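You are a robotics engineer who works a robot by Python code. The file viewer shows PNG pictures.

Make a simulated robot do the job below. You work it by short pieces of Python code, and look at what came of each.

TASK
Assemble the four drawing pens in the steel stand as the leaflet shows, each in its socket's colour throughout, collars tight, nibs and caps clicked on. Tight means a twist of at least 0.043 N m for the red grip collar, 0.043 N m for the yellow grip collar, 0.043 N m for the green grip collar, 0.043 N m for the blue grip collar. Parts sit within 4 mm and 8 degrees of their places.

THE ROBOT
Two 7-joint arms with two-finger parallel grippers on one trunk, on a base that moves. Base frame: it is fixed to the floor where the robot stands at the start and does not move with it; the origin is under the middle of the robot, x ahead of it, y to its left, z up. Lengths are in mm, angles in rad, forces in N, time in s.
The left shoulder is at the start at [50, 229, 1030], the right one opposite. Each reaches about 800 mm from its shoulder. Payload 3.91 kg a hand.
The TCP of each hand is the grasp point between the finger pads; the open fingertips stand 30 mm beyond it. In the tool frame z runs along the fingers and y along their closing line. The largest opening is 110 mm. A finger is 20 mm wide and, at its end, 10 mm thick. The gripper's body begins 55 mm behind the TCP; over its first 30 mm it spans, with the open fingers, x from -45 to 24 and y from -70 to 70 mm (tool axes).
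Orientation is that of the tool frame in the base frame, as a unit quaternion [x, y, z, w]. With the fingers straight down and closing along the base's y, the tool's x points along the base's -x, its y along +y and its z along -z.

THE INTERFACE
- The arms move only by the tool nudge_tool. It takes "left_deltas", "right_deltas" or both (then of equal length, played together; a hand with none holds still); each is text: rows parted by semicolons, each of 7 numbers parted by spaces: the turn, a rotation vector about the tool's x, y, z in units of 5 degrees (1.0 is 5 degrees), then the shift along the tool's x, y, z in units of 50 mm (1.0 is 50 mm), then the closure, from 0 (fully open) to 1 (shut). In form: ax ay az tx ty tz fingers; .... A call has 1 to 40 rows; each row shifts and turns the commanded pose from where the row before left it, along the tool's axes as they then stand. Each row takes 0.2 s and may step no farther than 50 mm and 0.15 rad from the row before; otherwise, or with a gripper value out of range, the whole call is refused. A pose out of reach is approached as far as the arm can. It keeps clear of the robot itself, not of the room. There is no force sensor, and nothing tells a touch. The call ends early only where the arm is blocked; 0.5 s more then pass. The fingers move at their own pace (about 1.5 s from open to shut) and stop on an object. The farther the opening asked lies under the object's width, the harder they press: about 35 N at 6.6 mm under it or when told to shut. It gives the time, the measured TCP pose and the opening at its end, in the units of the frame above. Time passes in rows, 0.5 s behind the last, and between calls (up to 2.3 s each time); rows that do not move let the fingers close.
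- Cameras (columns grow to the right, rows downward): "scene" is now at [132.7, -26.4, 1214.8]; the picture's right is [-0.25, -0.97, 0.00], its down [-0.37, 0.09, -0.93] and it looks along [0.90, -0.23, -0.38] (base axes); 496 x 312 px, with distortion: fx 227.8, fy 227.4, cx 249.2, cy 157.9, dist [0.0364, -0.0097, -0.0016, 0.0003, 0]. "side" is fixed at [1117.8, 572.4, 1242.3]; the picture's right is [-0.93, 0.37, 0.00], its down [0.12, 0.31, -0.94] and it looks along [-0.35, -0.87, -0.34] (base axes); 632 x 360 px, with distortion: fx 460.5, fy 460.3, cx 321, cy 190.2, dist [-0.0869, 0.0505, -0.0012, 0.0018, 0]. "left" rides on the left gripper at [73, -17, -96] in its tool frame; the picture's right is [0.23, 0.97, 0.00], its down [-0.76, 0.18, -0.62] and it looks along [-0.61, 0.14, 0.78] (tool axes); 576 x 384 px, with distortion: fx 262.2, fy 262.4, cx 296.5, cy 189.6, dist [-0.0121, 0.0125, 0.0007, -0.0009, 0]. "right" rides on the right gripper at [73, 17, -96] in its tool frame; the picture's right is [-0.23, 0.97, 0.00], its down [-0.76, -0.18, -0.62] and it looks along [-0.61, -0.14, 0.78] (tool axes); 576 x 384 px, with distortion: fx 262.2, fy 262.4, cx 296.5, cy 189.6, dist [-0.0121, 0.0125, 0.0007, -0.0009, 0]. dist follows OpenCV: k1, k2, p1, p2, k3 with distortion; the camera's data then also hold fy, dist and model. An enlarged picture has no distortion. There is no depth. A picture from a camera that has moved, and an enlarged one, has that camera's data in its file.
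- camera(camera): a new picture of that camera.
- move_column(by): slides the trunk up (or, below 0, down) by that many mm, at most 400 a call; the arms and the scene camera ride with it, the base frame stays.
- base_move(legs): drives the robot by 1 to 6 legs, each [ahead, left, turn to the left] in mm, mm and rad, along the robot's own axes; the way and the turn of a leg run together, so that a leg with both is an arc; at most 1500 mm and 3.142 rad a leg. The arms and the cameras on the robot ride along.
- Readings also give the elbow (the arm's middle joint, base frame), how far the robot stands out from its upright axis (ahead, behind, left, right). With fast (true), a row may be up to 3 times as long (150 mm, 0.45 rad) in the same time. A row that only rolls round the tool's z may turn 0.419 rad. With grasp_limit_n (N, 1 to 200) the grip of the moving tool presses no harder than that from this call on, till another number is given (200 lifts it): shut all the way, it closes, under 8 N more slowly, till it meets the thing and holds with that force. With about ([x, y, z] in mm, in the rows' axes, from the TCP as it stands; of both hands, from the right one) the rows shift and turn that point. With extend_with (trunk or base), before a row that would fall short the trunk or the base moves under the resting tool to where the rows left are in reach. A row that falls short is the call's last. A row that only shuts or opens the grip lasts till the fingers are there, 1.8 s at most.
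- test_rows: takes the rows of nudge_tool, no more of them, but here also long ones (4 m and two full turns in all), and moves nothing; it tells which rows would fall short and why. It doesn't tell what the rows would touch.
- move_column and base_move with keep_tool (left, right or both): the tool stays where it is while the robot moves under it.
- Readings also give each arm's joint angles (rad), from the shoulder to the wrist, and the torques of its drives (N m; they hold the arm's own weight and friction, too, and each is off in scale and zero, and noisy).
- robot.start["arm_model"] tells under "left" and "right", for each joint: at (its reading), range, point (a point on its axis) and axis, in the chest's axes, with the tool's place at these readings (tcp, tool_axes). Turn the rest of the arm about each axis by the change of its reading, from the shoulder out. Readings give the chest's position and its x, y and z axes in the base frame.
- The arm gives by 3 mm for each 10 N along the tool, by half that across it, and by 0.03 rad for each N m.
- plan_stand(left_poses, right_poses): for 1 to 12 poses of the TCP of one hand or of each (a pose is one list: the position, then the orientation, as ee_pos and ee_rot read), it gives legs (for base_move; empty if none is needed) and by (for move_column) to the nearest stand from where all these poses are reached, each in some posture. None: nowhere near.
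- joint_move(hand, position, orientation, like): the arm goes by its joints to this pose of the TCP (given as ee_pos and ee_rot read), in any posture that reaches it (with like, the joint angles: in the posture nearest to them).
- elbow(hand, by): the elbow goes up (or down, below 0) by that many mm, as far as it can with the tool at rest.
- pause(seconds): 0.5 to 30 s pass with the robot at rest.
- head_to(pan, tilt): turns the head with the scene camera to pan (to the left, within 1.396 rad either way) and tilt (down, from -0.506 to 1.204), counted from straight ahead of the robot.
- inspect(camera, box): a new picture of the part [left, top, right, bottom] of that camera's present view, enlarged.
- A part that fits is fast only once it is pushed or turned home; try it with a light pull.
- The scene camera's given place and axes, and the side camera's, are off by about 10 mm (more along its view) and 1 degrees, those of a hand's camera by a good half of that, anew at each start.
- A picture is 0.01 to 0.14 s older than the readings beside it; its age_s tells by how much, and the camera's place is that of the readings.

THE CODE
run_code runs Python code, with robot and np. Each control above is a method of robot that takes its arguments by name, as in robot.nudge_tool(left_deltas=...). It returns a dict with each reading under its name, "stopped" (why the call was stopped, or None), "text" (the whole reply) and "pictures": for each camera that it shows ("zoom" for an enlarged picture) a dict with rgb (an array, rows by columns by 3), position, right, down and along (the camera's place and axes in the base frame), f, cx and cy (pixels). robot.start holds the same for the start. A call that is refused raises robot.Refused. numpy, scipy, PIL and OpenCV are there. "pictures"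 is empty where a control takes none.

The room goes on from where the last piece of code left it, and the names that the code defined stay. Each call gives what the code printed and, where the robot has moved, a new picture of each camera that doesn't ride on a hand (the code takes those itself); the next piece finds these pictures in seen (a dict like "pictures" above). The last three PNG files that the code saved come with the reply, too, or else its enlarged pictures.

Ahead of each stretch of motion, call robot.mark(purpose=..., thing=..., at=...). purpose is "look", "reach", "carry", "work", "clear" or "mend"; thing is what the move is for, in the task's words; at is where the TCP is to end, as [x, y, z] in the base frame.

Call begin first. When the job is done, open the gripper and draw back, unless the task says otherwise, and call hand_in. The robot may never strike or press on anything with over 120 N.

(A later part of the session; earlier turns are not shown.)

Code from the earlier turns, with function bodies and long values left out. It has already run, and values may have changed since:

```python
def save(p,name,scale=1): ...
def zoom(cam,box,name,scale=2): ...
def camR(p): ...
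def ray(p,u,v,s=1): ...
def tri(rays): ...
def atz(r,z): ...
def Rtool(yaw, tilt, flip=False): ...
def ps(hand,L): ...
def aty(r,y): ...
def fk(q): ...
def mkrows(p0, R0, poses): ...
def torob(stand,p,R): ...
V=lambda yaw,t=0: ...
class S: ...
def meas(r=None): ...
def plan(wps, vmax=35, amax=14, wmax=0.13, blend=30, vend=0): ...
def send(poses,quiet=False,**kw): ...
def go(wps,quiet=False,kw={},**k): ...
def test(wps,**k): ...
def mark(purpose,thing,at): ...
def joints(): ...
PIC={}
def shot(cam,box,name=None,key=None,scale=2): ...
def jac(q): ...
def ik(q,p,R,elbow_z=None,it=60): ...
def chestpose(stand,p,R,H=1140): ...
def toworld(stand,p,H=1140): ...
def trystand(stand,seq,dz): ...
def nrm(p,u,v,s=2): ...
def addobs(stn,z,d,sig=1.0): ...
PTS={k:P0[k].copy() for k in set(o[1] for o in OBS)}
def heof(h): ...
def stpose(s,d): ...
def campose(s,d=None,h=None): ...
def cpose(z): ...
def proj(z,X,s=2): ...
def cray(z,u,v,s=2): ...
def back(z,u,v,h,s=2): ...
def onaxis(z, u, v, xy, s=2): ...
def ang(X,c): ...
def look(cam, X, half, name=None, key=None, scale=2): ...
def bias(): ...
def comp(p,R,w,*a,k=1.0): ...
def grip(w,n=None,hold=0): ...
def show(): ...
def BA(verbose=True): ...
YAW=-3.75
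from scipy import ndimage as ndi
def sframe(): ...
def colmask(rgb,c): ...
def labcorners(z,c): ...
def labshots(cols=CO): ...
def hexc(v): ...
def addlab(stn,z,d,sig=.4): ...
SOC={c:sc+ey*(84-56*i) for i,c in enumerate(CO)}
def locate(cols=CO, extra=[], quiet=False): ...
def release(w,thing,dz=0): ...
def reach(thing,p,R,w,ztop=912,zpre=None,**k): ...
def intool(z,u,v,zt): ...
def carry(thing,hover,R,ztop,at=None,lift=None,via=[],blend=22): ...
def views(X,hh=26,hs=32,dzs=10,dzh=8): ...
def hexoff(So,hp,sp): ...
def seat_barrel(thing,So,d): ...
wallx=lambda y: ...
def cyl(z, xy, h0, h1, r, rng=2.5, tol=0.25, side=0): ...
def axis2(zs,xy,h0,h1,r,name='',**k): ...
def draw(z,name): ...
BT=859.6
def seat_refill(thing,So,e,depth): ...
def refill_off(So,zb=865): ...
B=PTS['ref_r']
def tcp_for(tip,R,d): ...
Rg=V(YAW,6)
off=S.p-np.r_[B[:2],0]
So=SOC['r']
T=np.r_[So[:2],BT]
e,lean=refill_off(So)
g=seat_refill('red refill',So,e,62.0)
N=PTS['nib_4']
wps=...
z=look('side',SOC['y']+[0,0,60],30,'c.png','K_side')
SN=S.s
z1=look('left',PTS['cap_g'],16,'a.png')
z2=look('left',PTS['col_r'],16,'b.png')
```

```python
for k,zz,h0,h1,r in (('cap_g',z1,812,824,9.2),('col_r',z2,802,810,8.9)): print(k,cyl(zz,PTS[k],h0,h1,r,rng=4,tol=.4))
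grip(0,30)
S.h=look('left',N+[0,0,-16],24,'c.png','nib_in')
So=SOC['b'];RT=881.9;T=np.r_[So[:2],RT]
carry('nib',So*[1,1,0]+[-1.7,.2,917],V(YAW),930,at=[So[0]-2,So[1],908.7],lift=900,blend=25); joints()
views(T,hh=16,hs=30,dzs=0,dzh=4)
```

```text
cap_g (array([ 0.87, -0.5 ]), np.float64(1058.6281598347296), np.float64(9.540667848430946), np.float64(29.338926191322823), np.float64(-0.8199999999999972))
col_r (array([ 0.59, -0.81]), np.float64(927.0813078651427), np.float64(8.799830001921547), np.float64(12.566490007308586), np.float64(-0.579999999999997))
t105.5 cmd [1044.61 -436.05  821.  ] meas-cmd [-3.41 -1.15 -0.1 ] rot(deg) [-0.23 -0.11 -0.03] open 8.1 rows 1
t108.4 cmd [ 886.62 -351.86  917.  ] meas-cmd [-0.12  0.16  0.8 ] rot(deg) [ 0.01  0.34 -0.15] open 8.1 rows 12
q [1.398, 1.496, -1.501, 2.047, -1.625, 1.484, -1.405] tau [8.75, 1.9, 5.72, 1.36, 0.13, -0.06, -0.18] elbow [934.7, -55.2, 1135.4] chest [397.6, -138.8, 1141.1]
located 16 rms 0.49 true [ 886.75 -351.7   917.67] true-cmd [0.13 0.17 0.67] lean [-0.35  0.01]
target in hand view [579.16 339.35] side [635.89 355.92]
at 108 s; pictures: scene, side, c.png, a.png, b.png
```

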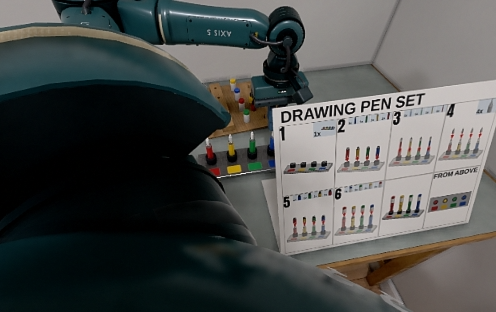

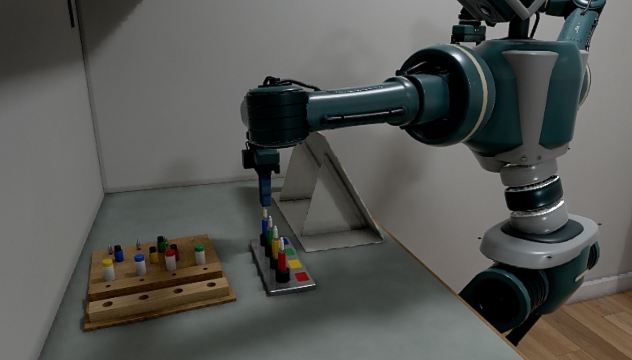

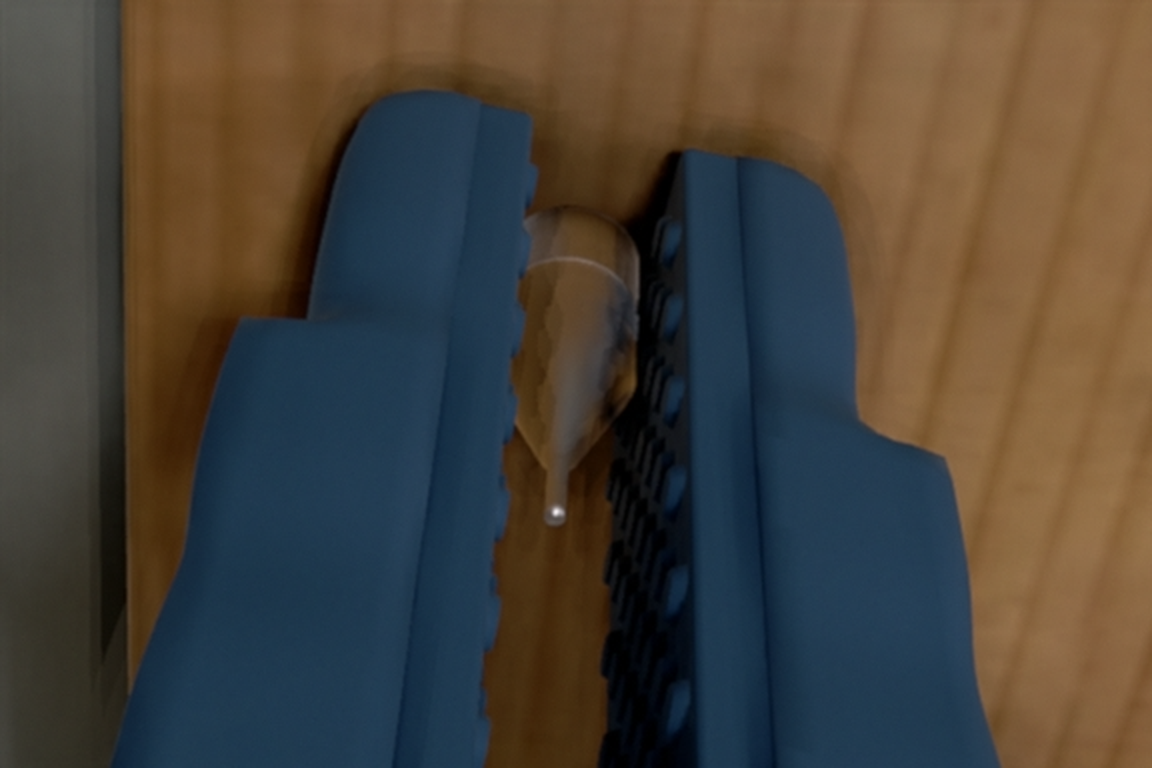

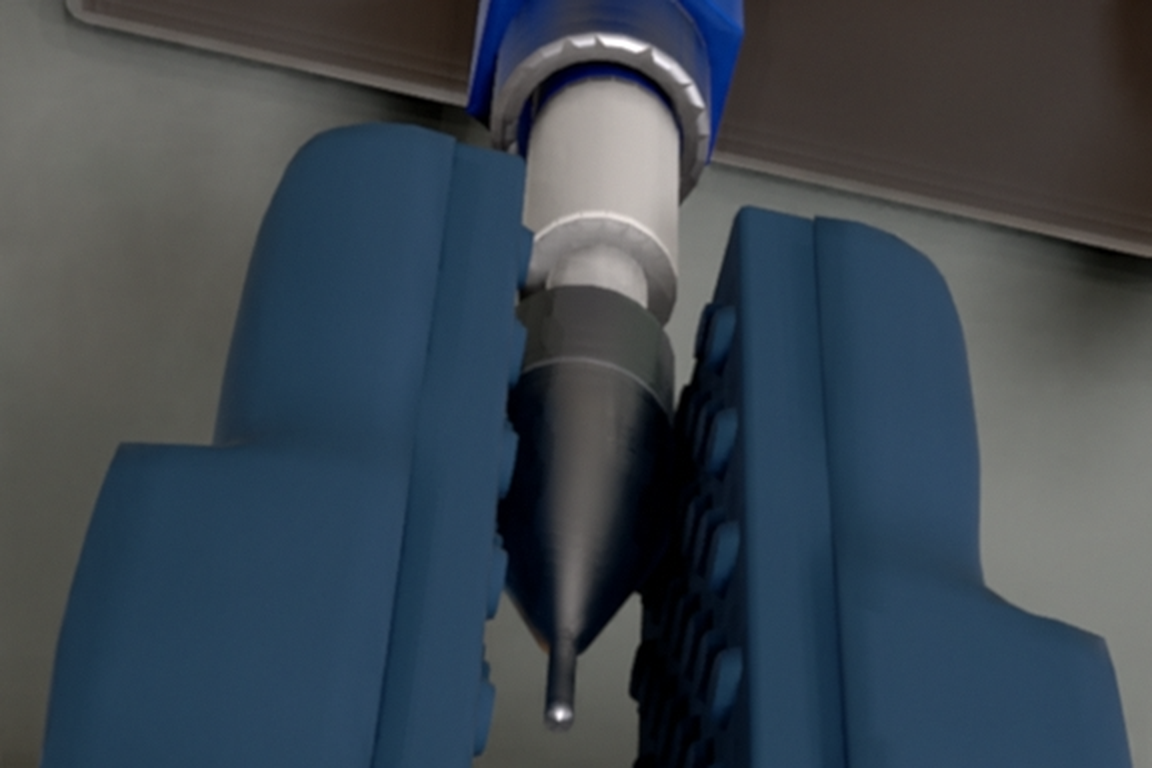

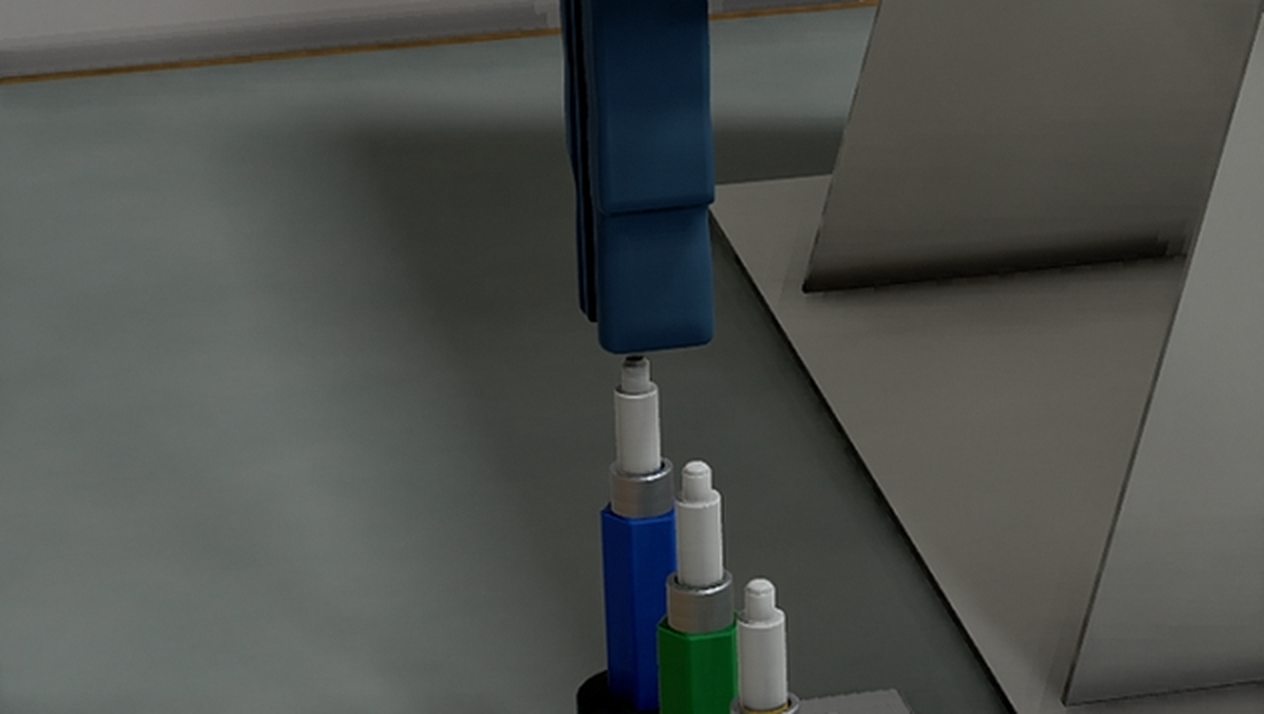

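```python
def arc(z,xy,h,r,a0=-65,a1=65,rng=2.0,name='',pol=0):
    # centre of a level circle from the part of its rim that faces the camera (angles from that direction)
    C,_=cpose(z);xy=np.array(xy[:2],float);d=C[:2]-xy;b=np.arctan2(d[1],d[0]);A=b+np.radians(np.linspace(a0,a1,41))
    U=np.c_[np.cos(A),np.sin(A)];img=ndi.gaussian_filter(np.sqrt(np.asarray(z['rgb']).astype(float)),(.8,.8,0))
    def score(c):
        c=np.atleast_2d(c);v=[]
        for e in (-.07,.07):
            X=(c[:,None,:]+U[None]*(r+e)).reshape(-1,2);uv=proj(z,np.c_[X,np.full(len(X),h)],1)
            v.append(np.stack([ndi.map_coordinates(img[...,k],uv[:,::-1].T,order=1,mode='nearest') for k in range(3)],1))
        g=(v[1]-v[0])/.14
        g=np.linalg.norm(g,axis=1) if pol==0 else np.maximum(pol*g.sum(1)/1.7,0)
        return np.sqrt(g).reshape(len(c),-1).mean(1)**2
    c=xy
    for R_,st in ((rng,.08),(.12,.015)):
        k=np.arange(-R_,R_+1e-6,st);G=np.stack(np.meshgrid(k,k),-1).reshape(-1,2)+c;s=score(G);c=G[s.argmax()]
    z.setdefault('marks',[]).append(proj(z,np.c_[c+U*r,np.full(len(U),h)]))
    print(name,'arc-ref',c-xy,'edge %.1f'%s.max()); return c
print('tip in tool',intool(S.h,560,715,5.2),intool(PIC['nib_in'],555,514,5.2))
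S.h['marks']=[];S.s['marks']=[]
zb=S.tp[2]-33.1
a=arc(S.h,So,875.6,4.0,-50,75,name='shoulder',rng=1.2)
b=arc(S.h,So,zb,4.45,-45,60,name='nib rim',rng=1.5,pol=1)
n,c,ra,s,o=cyl(S.s,So,864,874,3.95,tol=.06); print('refill side lateral',o,'vs arc',n@(a-So[:2]))
print('nib from tool',S.tp+S.tR.apply([-2.1,0,33.1])-T)
print('offset',b-a); draw(S.h,'a.png')
```

```text
tip in tool [-1.57 -0.12  5.2 ] [-1.67 -0.14  5.2 ]
shoulder arc-ref [0.65 0.81] edge 9.5
nib rim arc-ref [0.03 0.13] edge 9.3
refill side lateral -0.31999999999999806 vs arc -0.44242794746071346
nib from tool [0.32 0.24 2.66]
offset [-0.62 -0.69]
at 108 s; pictures: a.png
```

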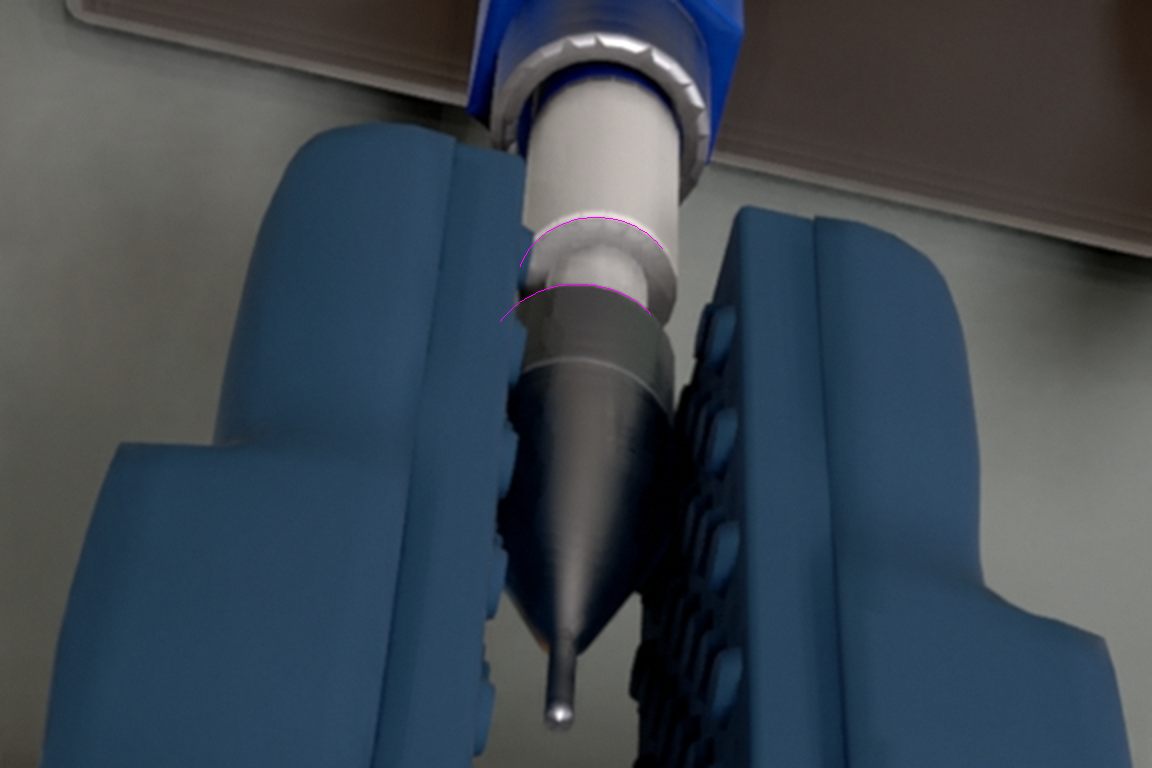

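```python
e=np.array([-.55,-.7])
mark('work','nib on the blue refill',[So[0]-1.2,So[1]+.8,908.7])
p0=S.p.copy()
go([(p0+[-e[0],-e[1],-1],S.R,0,3),(p0+[-e[0],-e[1],-12],S.R,0,3.5)],amax=3,blend=.5); joints()
views(T,hh=16,hs=30,dzs=-6,dzh=-2)
print('nib bottom z',S.tp[2]-33.1)
```

```text
t109.6 cmd [ 887.17 -351.16  905.  ] meas-cmd [-1.67 -0.24  2.9 ] rot(deg) [-0.11  0.23 -0.15] open 8.1 rows 5
q [1.377, 1.494, -1.513, 2.044, -1.642, 1.454, -1.407] tau [5.92, 1.68, 3.67, 1.21, 0.1, -0.34, -0.1] elbow [937.2, -56.0, 1131.4] chest [397.2, -138.7, 1141.2]
located 16 rms 0.61 true [ 886.67 -351.43  908.49] true-cmd [-0.5  -0.26  3.49] lean [-0.23 -0.09]
target in hand view [578.8  378.88] side [635.07 326.23]
nib bottom z 875.3855319916007
at 112 s; pictures: scene, side, a.png, b.png
```

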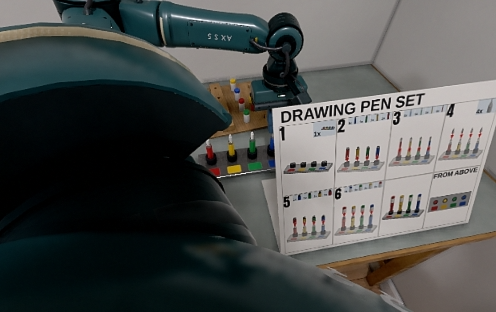

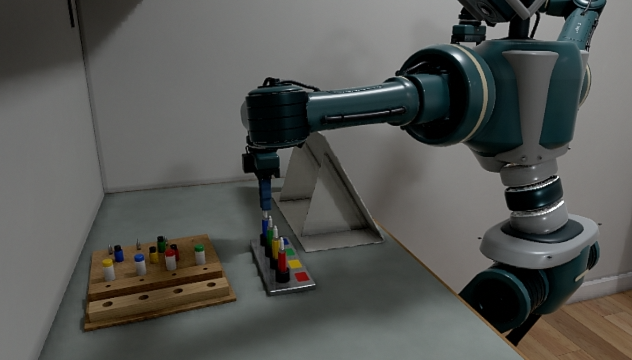

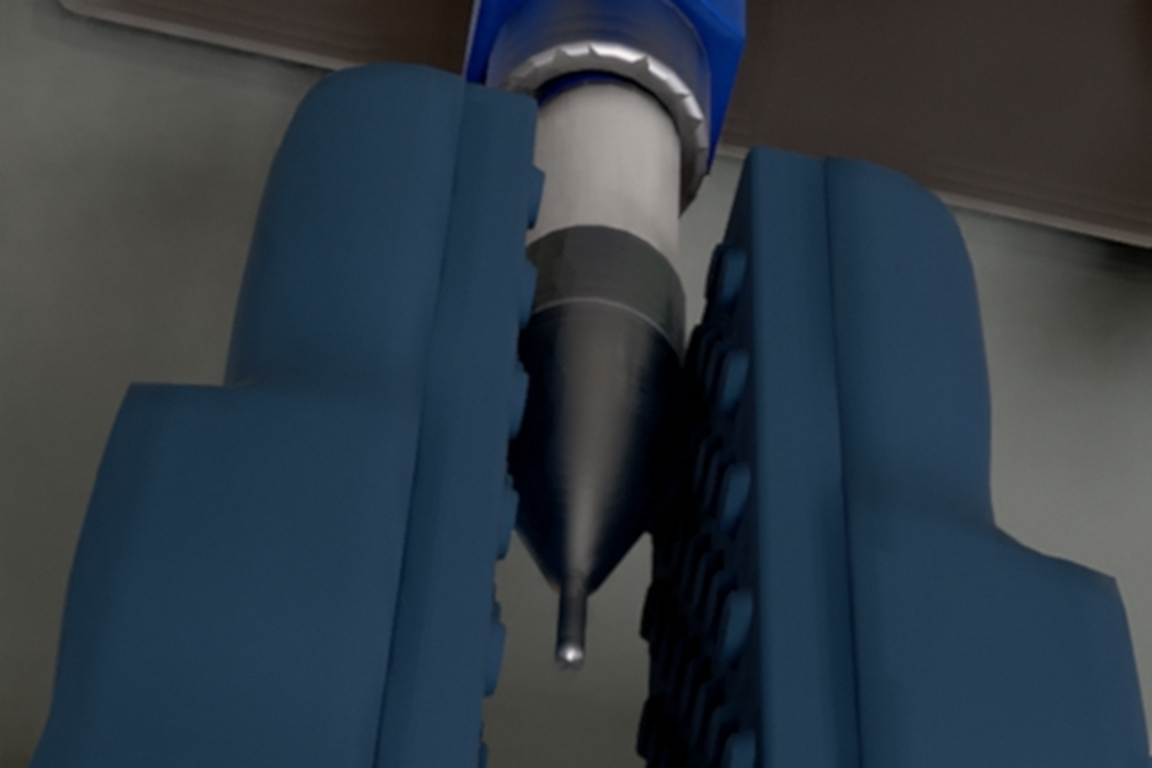

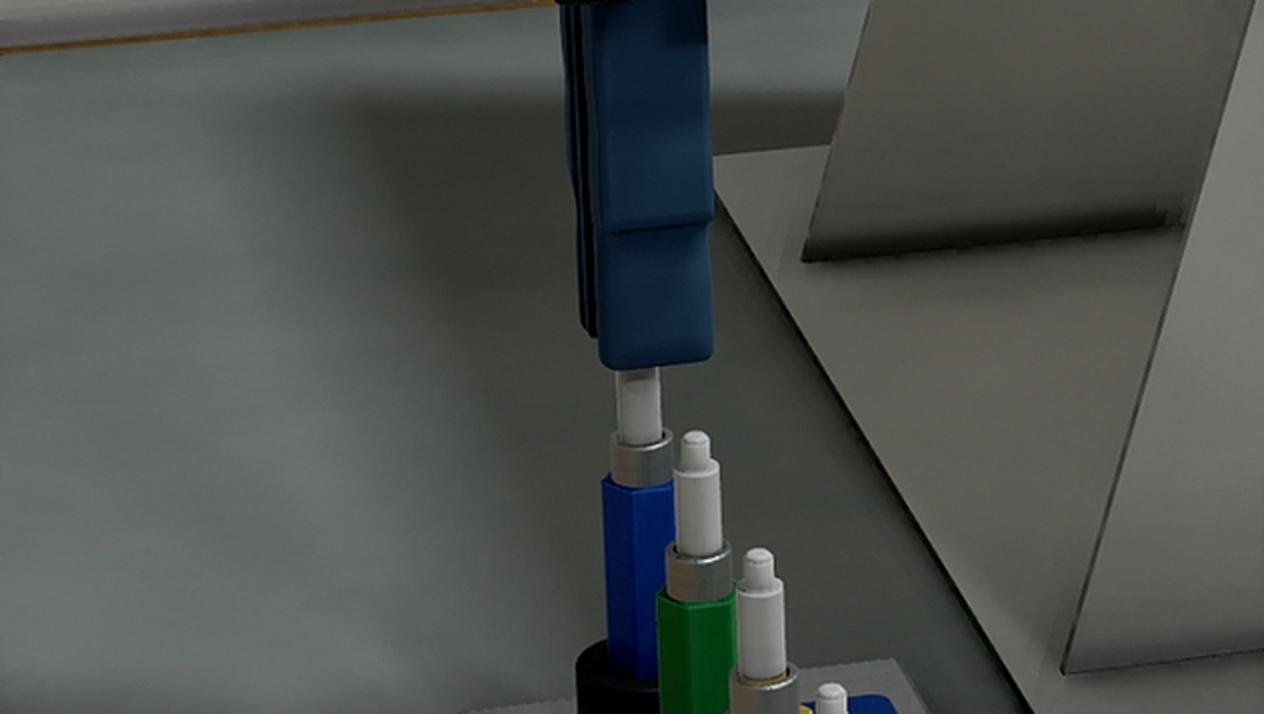

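```python
zseat=S.tp[2]; print('tip in tool',intool(S.h,570,654,5.2))
p1=S.p.copy()
go([(p1+[0,0,7],S.R,0,5)],amax=4); joints()
views(T,hh=16,hs=30,dzs=-6,dzh=-2)
```

```text
tip in tool [-1.52 -0.15  5.2 ]
t113.2 cmd [ 887.17 -351.16  912.  ] meas-cmd [-0.87  0.36  0.4 ] rot(deg) [ 0.01  0.34 -0.15] open 8.1 rows 3
q [1.384, 1.497, -1.503, 2.047, -1.632, 1.47, -1.408] tau [8.6, 2.1, 5.68, 1.33, 0.14, -0.07, -0.13] elbow [934.8, -57.4, 1135.4] chest [397.6, -138.9, 1141.1]
located 16 rms 0.51 true [ 886.91 -350.9   912.99] true-cmd [-0.26  0.26  0.99] lean [-0.35 -0.01]
target in hand view [578.92 388.27] side [635.07 326.23]
at 113 s; pictures: scene, side, a.png, b.png
```

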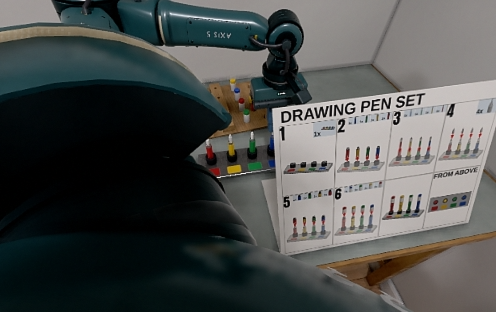

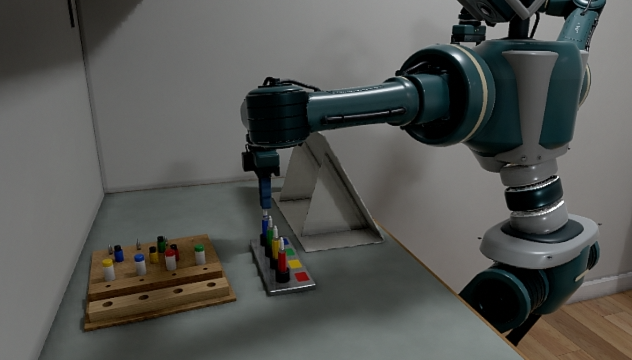

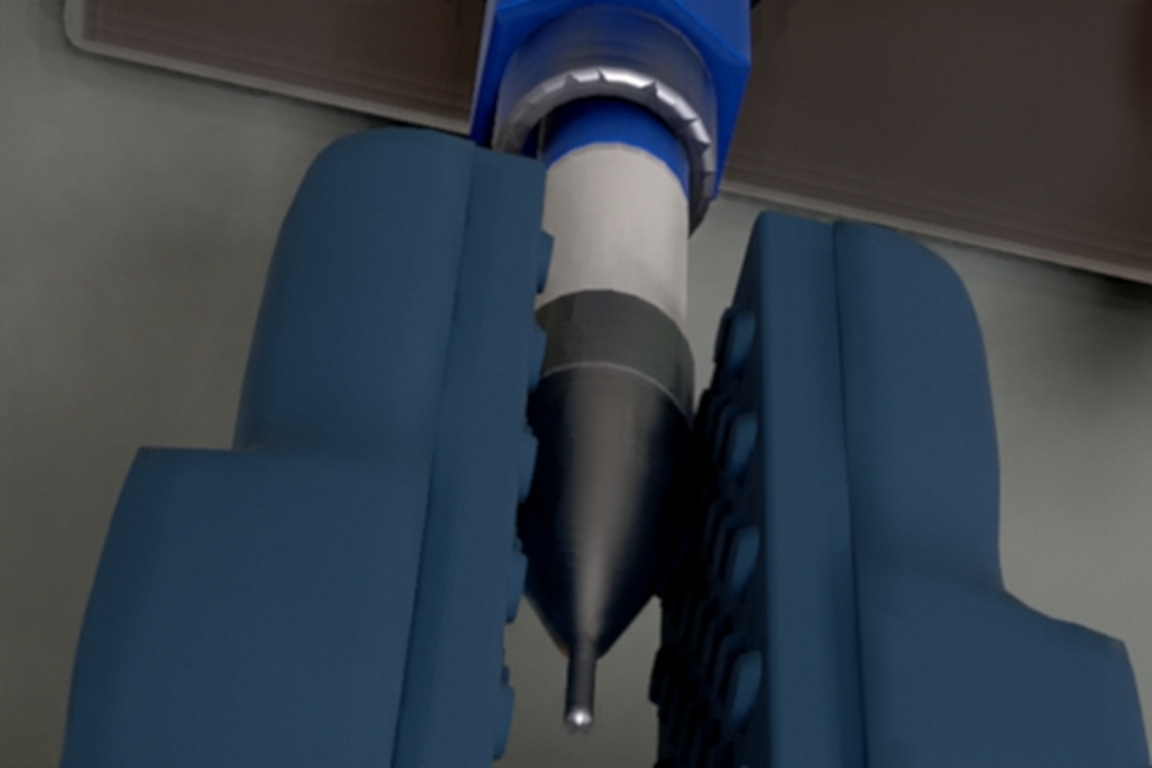

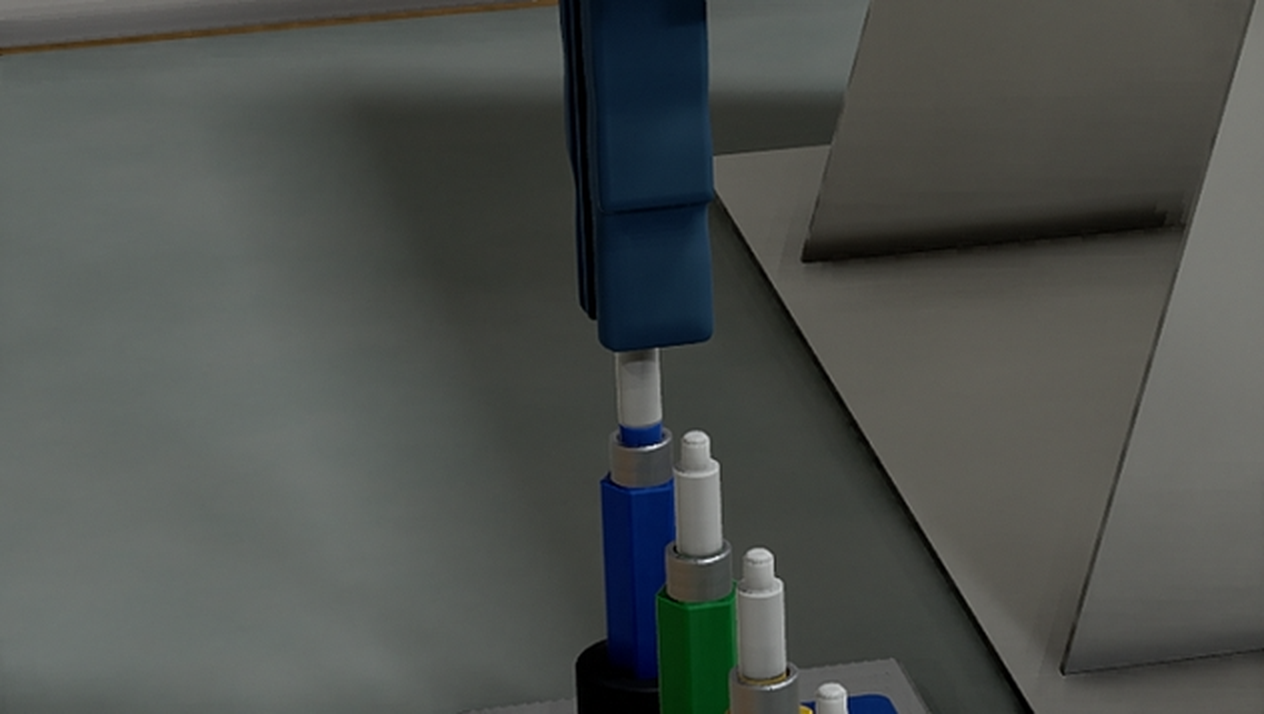

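```python
go([(p1+[-.2,-.2,-2.5],S.R,0,5)],amax=4); joints()
views(T,hh=16,hs=30,dzs=-6,dzh=-2)
print('further travel',zseat-S.tp[2])
```

```text
t114.3 cmd [ 886.97 -351.36  902.5 ] meas-cmd [-1.17 -1.24  6.2 ] rot(deg) [-0.34  0.24 -0.03] open 8.1 rows 4
q [1.372, 1.492, -1.508, 2.044, -1.644, 1.452, -1.405] tau [4.67, 1.71, 2.31, 1.14, 0.06, -0.29, -0.08] elbow [937.6, -60.2, 1133.2] chest [397.5, -138.5, 1140.4]
located 16 rms 0.70 true [ 886.36 -351.89  908.32] true-cmd [-0.61 -0.53  5.82] lean [-0.24 -0.19]
target in hand view [558.41 399.29] side [635.07 326.23]
further travel 0.16668172102890821
at 115 s; pictures: scene, side, a.png, b.png
```

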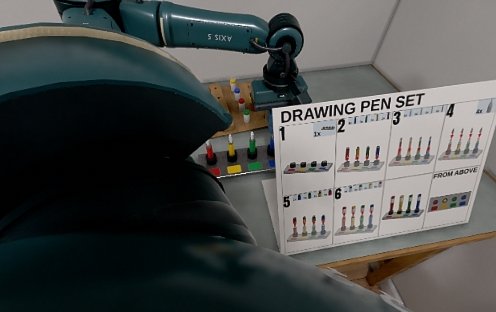

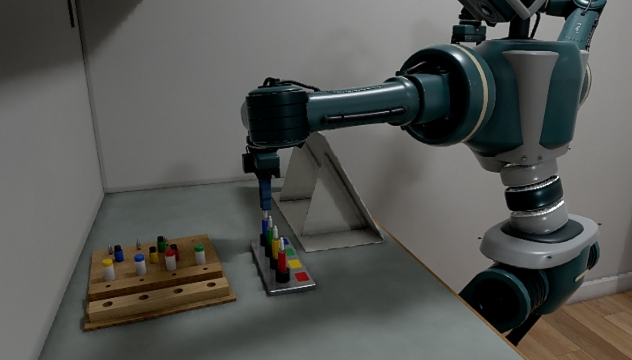

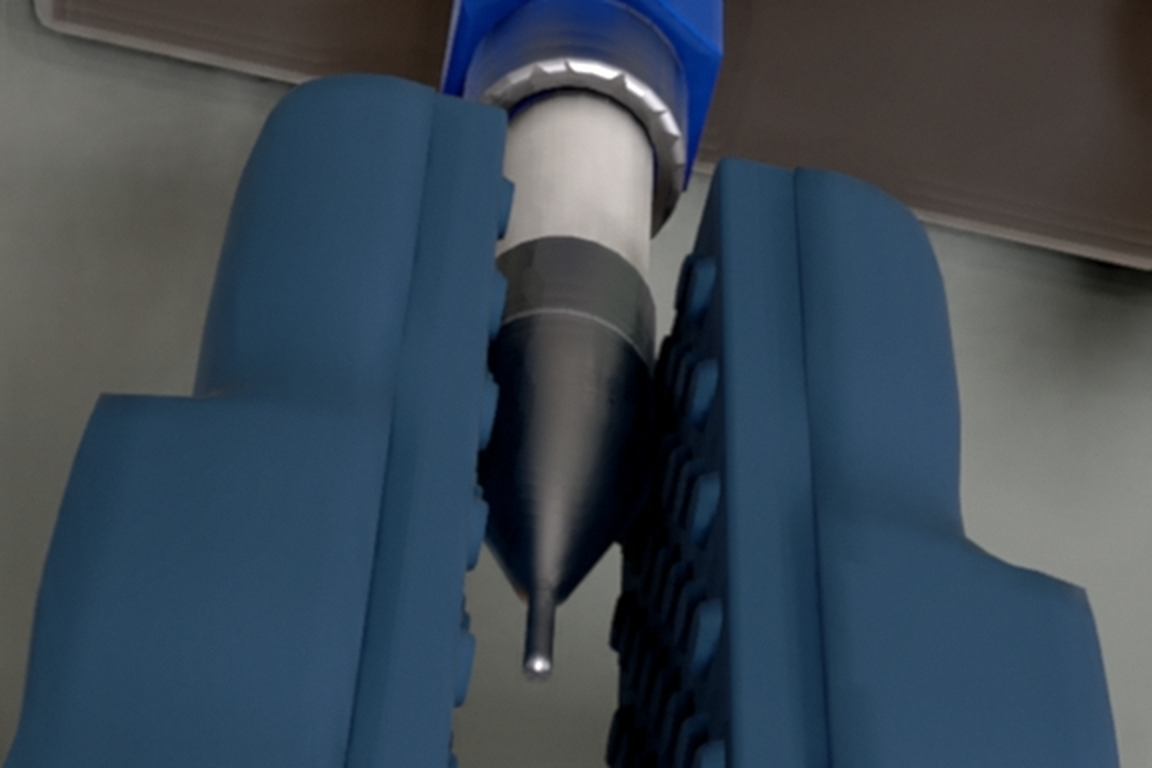

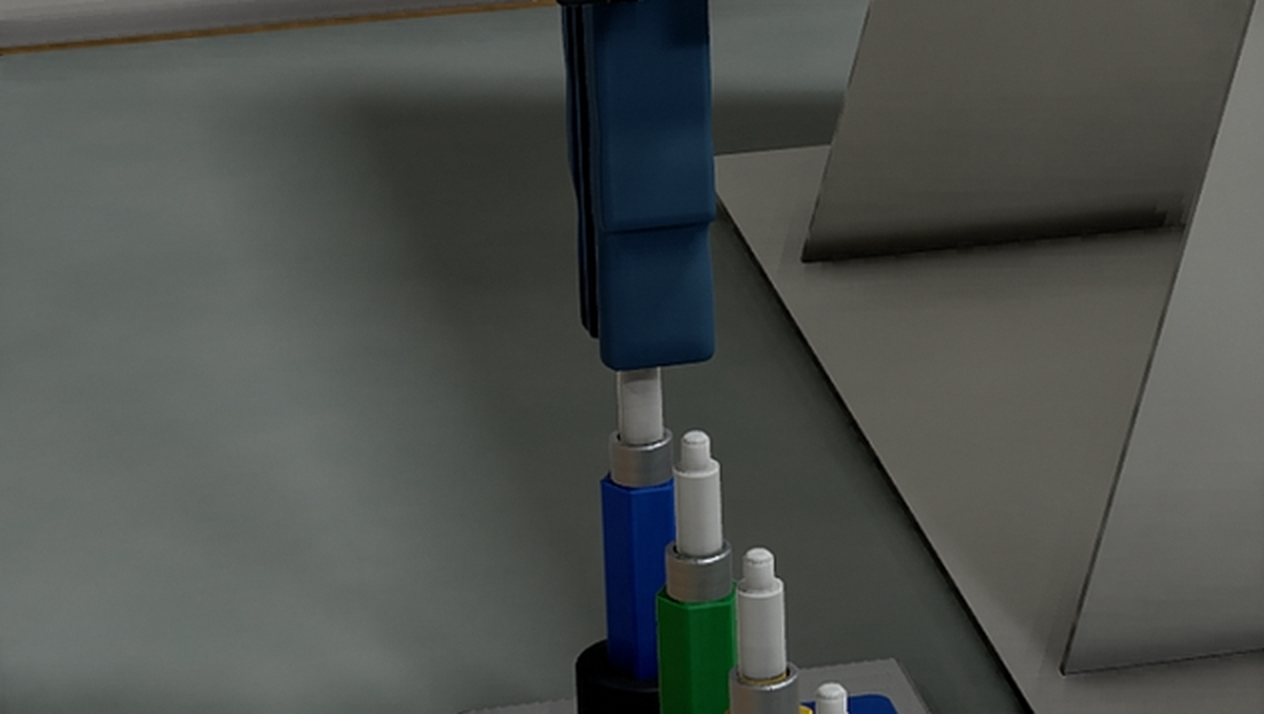

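```python
def release(w,thing,dz=0):
    mark('clear',thing,S.p+[0,0,45])
    send(([(S.p+[0,0,dz],S.R,0)] if dz else [])+[(S.p+[0,0,dz],S.R,1-w/110)],quiet=True)
release(20,'nib',4.5)
N=PTS['nib_3']; print(N,PTS['col_g'])
reach('nib',[N[0]+1.2,N[1]+.7,821],V(40),20,ztop=948,zpre=885); joints()
S.h=look('left',N+[0,0,-16],24,'a.png'); print(proj(S.h,N), S.R.inv().apply(N-S.p))
S.s=look('side',N+[0,0,-10],40,'b.png')
z=look('side',SOC['b']+[0,0,70],30,'c.png','L_side')
```

```text
[1104.54 -434.77  815.61] [1115.25 -406.67  821.61]
t119.4 cmd [1105.74 -434.07  821.  ] meas-cmd [-2.54 -1.33  0.4 ] rot(deg) [-0.08  0.22 -0.23] open 20.0 rows 14
q [1.288, 0.976, -1.552, 0.696, -1.503, 1.312, -1.489] tau [14.35, 4.32, 3.32, 0.62, 0.03, -0.21, -0.15] elbow [918.3, -210.0, 1083.4] chest [397.5, -137.9, 1139.2]
[567.25 535.29] [1.37 0.24 5.39]
at 119 s; pictures: scene, side, a.png, b.png, c.png
```

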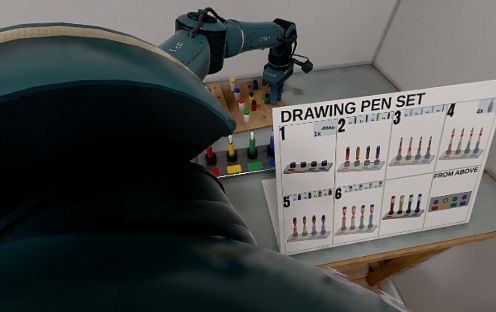

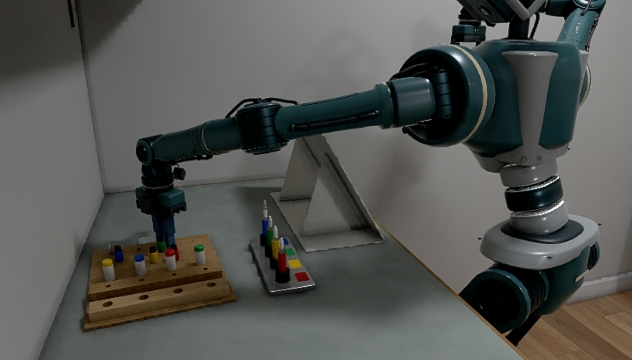

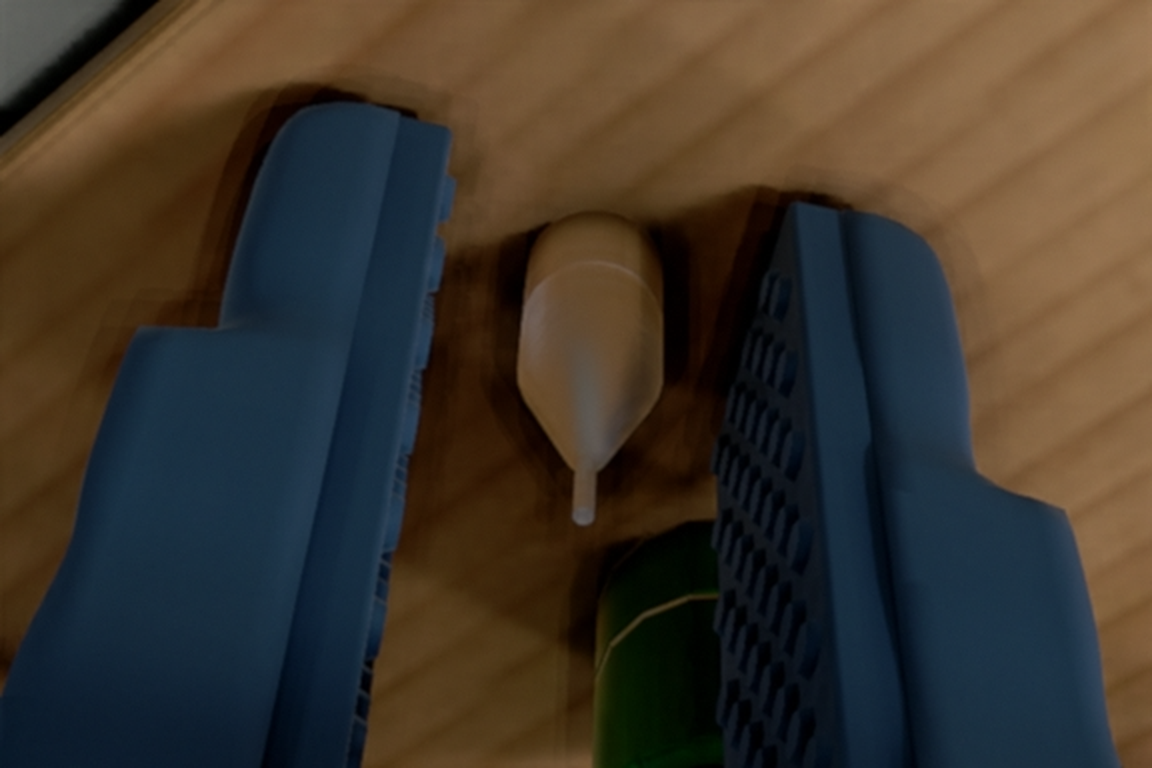

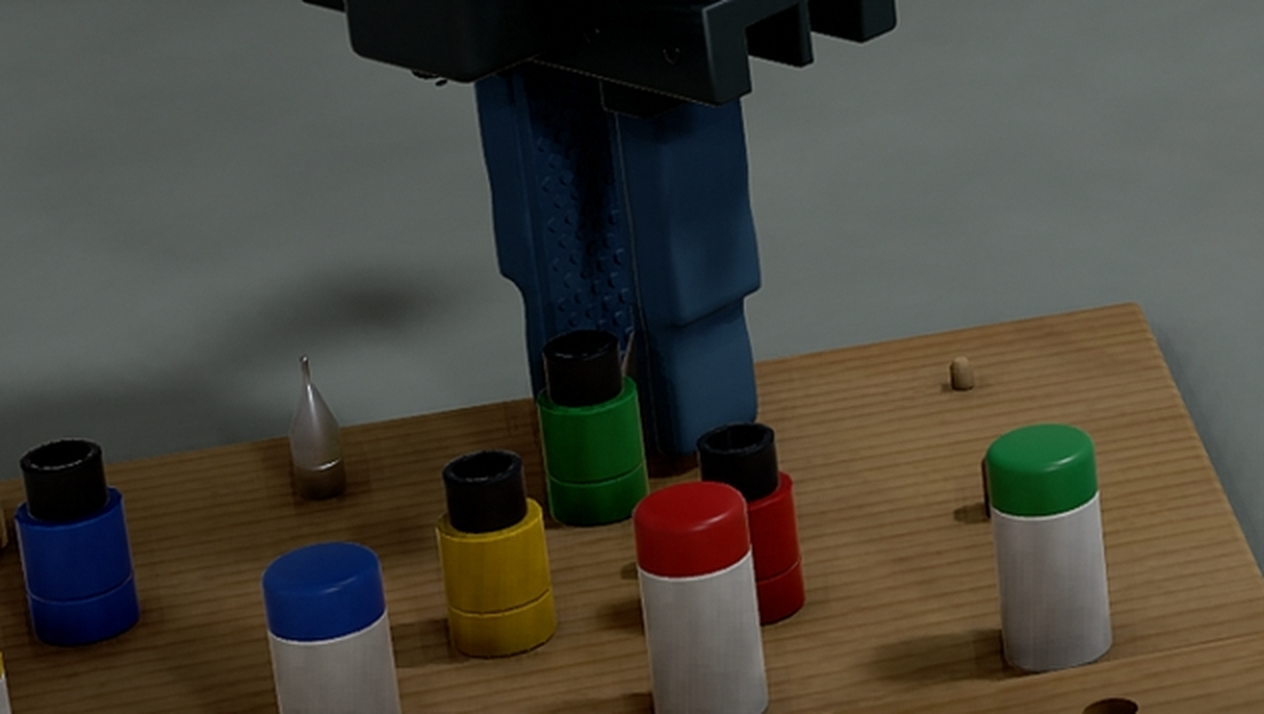

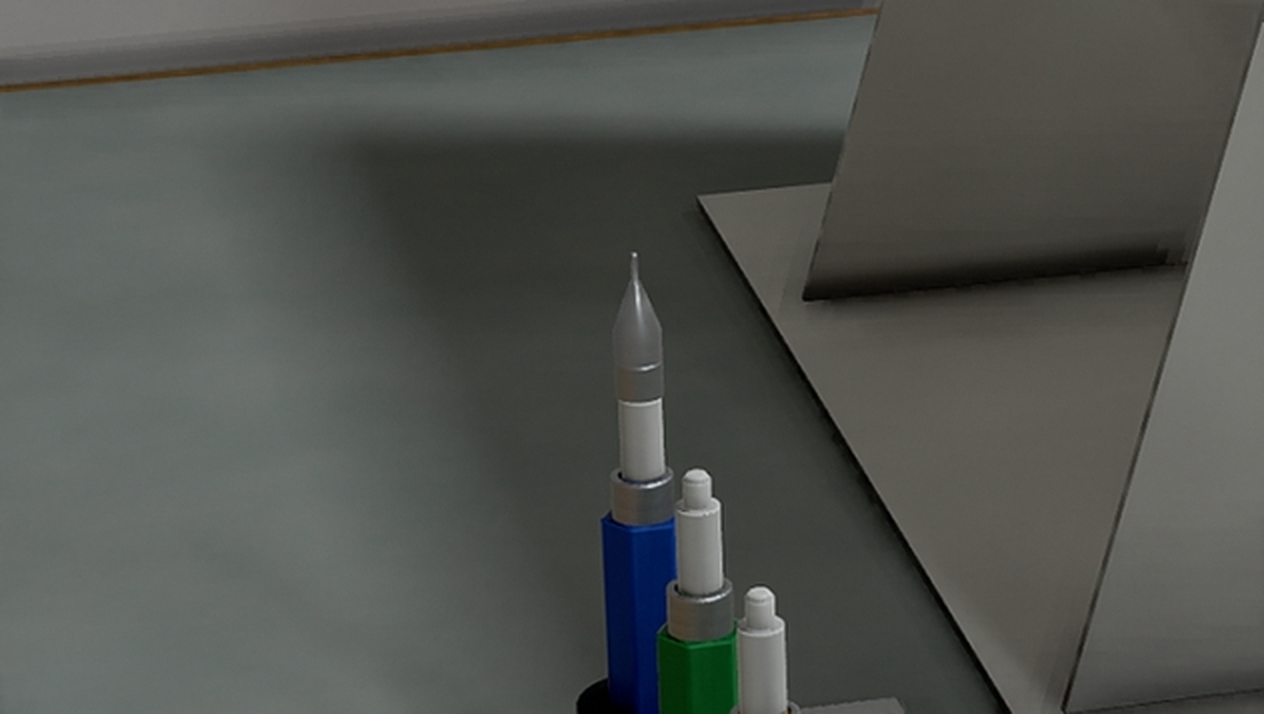

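```python
print('blue nib tip',onaxis(PIC['L_side'],634,253,SOC['b']))
t=intool(S.h,583,516,5.7); print('tip in tool',t)
def close_on(dy,n):
    p=S.p+S.R.apply([0,dy,0]) if abs(dy)>.4 else S.p
    return send(([(p,S.R,1-S.w/110*.75)] if abs(dy)>.4 else [])+[(p,S.R,1)],grasp_limit_n=n)
close_on(t[1],30)
So=SOC['g'];T=np.r_[So[:2],RT]
carry('nib',So*[1,1,0]+[t[0]+.2,0,917.3],V(YAW),930,at=[So[0]+t[0],So[1],909],lift=895,via=[([960,-310,925],V(5),0)],blend=25); joints()
views(T,hh=16,hs=30,dzs=0,dzh=4)
def nib_off(So,zt):
    S.h['marks']=[]
    zb=(S.tp+S.tR.apply([0,0,zt]))[2]-27.9
    a=arc(S.h,So,875.6,4.0,-50,75,name='shoulder',rng=1.4)
    b=arc(S.h,So,zb,4.45,-45,60,name='nib rim',rng=2,pol=1)
    n,c,ra,s,o=cyl(S.s,So,864,874,3.95,tol=.06); print('refill side lateral',o,'vs arc',n@(a-So[:2]),'zb',zb)
    print('offset',b-a); draw(S.h,'a.png'); return b-a,zb
e,zb=nib_off(So,5.7)
```

```text
blue nib tip (np.float64(903.92), 0.5)
tip in tool [0.14 0.2  5.7 ]
t120.2 cmd [1105.74 -434.07  821.  ] meas-cmd [-2.44 -1.23  0.3 ] rot(deg) [-0.08  0.22 -0.23] open 7.9 rows 1
t123.4 cmd [ 892.42 -296.19  917.3 ] meas-cmd [-1.82  0.29 -0.7 ] rot(deg) [-0.22  0.24  0.08] open 7.9 rows 14
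q [1.367, 1.693, -1.499, 2.173, -1.62, 1.447, -1.475] tau [5.94, 2.65, 5.08, 1.08, 0.08, -0.22, -0.17] elbow [918.8, 5.1, 1143.3] chest [397.5, -137.9, 1139.2]
located 14 rms 0.55 true [ 890.79 -295.72  917.27] true-cmd [-1.63  0.47 -0.03] lean [-0.26 -0.07]
target in hand view [573.78 331.26] side [635.92 356.72]
shoulder arc-ref [-0.02  0.43] edge 8.6
nib rim arc-ref [-1.49  0.35] edge 9.8
refill side lateral 0.020000000000002238 vs arc 0.12967294567390708 zb 883.6654727527829
offset [-1.47 -0.08]
at 123 s; pictures: scene, side, b.png, a.png
```

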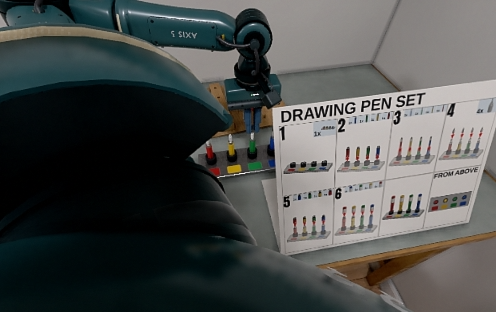

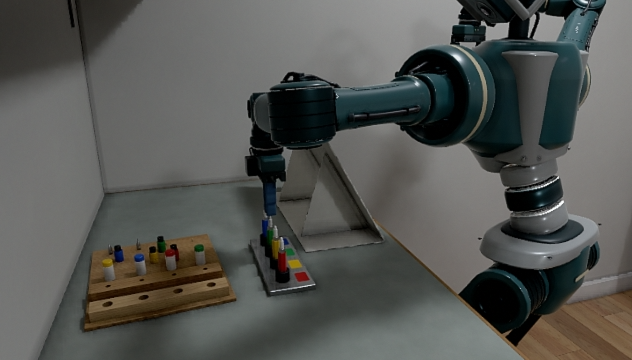

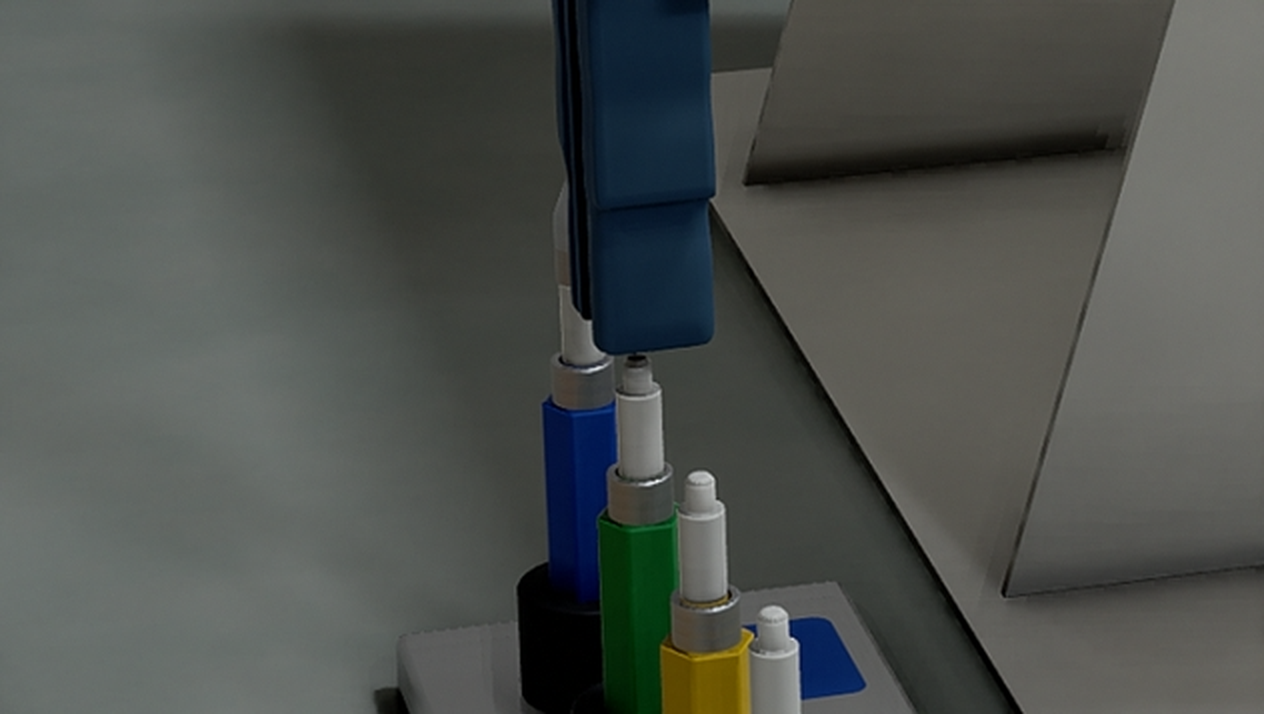

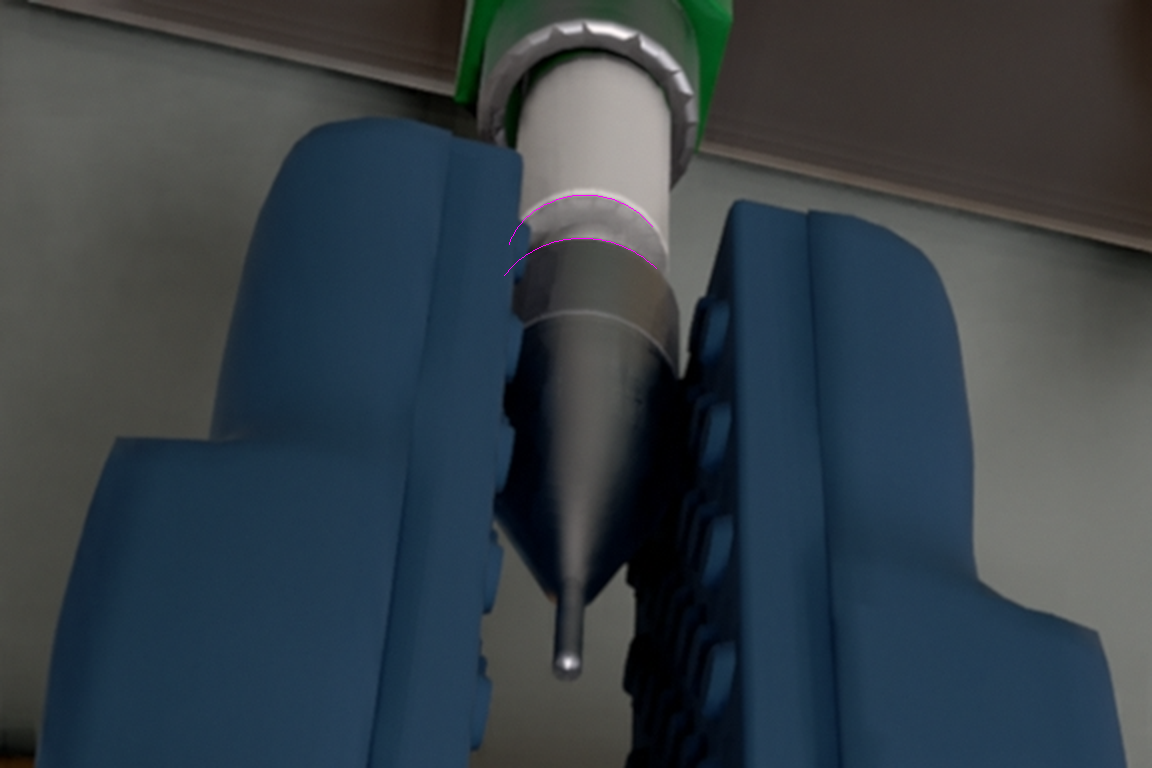

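```python
def press_nib(thing,So,e,zb,over=4.6,lat=np.zeros(3)):
    mark('work',thing,S.p+[-e[0],-e[1],-(zb-875.6)])
    p0=S.p+[-e[0],-e[1],0];z0=S.tp[2];S.seat=p0-[0,0,zb-875.6]
    go([(p0-[0,0,.3],S.R,0,3),(S.seat,S.R,0,3.5),(S.seat-[0,0,over]+lat,S.R,0,3.5)],amax=3,blend=.3); joints()
    locate(); trav=z0-S.tp[2]; print('travel',trav,'expected',zb-875.6)
    S.h=look('left',np.r_[So[:2],880],16,'c.png')
    return trav-(zb-875.6)
def pull(So):
    go([(S.seat+[0,0,3.5],S.R,0,5)],amax=4)
    views(np.r_[So[:2],RT],hh=16,hs=30,dzs=-6,dzh=-2)
d=press_nib('nib on the green refill',So,e,zb)
if abs(d)<1.2: pull(So)
```

```text
t124.8 cmd [ 893.88 -296.12  904.63] meas-cmd [-1.48 -0.58  4.17] rot(deg) [-0.34  0.24  0.08] open 7.9 rows 6
q [1.347, 1.686, -1.511, 2.159, -1.635, 1.417, -1.48] tau [3.24, 2.94, 2.38, 1.46, -0.1, -0.36, -0.2] elbow [919.9, 0.4, 1143.2] chest [396.4, -138.1, 1140.0]
located 14 rms 0.70 true [ 892.91 -296.56  908.74] true-cmd [-0.97 -0.45  4.11] lean [-0.26 -0.18]
travel 8.52461204984354 expected 8.065472752782853
t126.2 cmd [ 893.88 -296.12  912.73] meas-cmd [-1.28 -0.78  0.57] rot(deg) [-0.22  0.24  0.08] open 7.9 rows 3
located 14 rms 0.59 true [ 893.13 -296.15  913.14] true-cmd [-0.75 -0.04  0.41] lean [-0.26 -0.06]
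target in hand view [558.56 395.17] side [634.72 324.32]
at 126 s; pictures: scene, side, c.png, a.png, b.png
```

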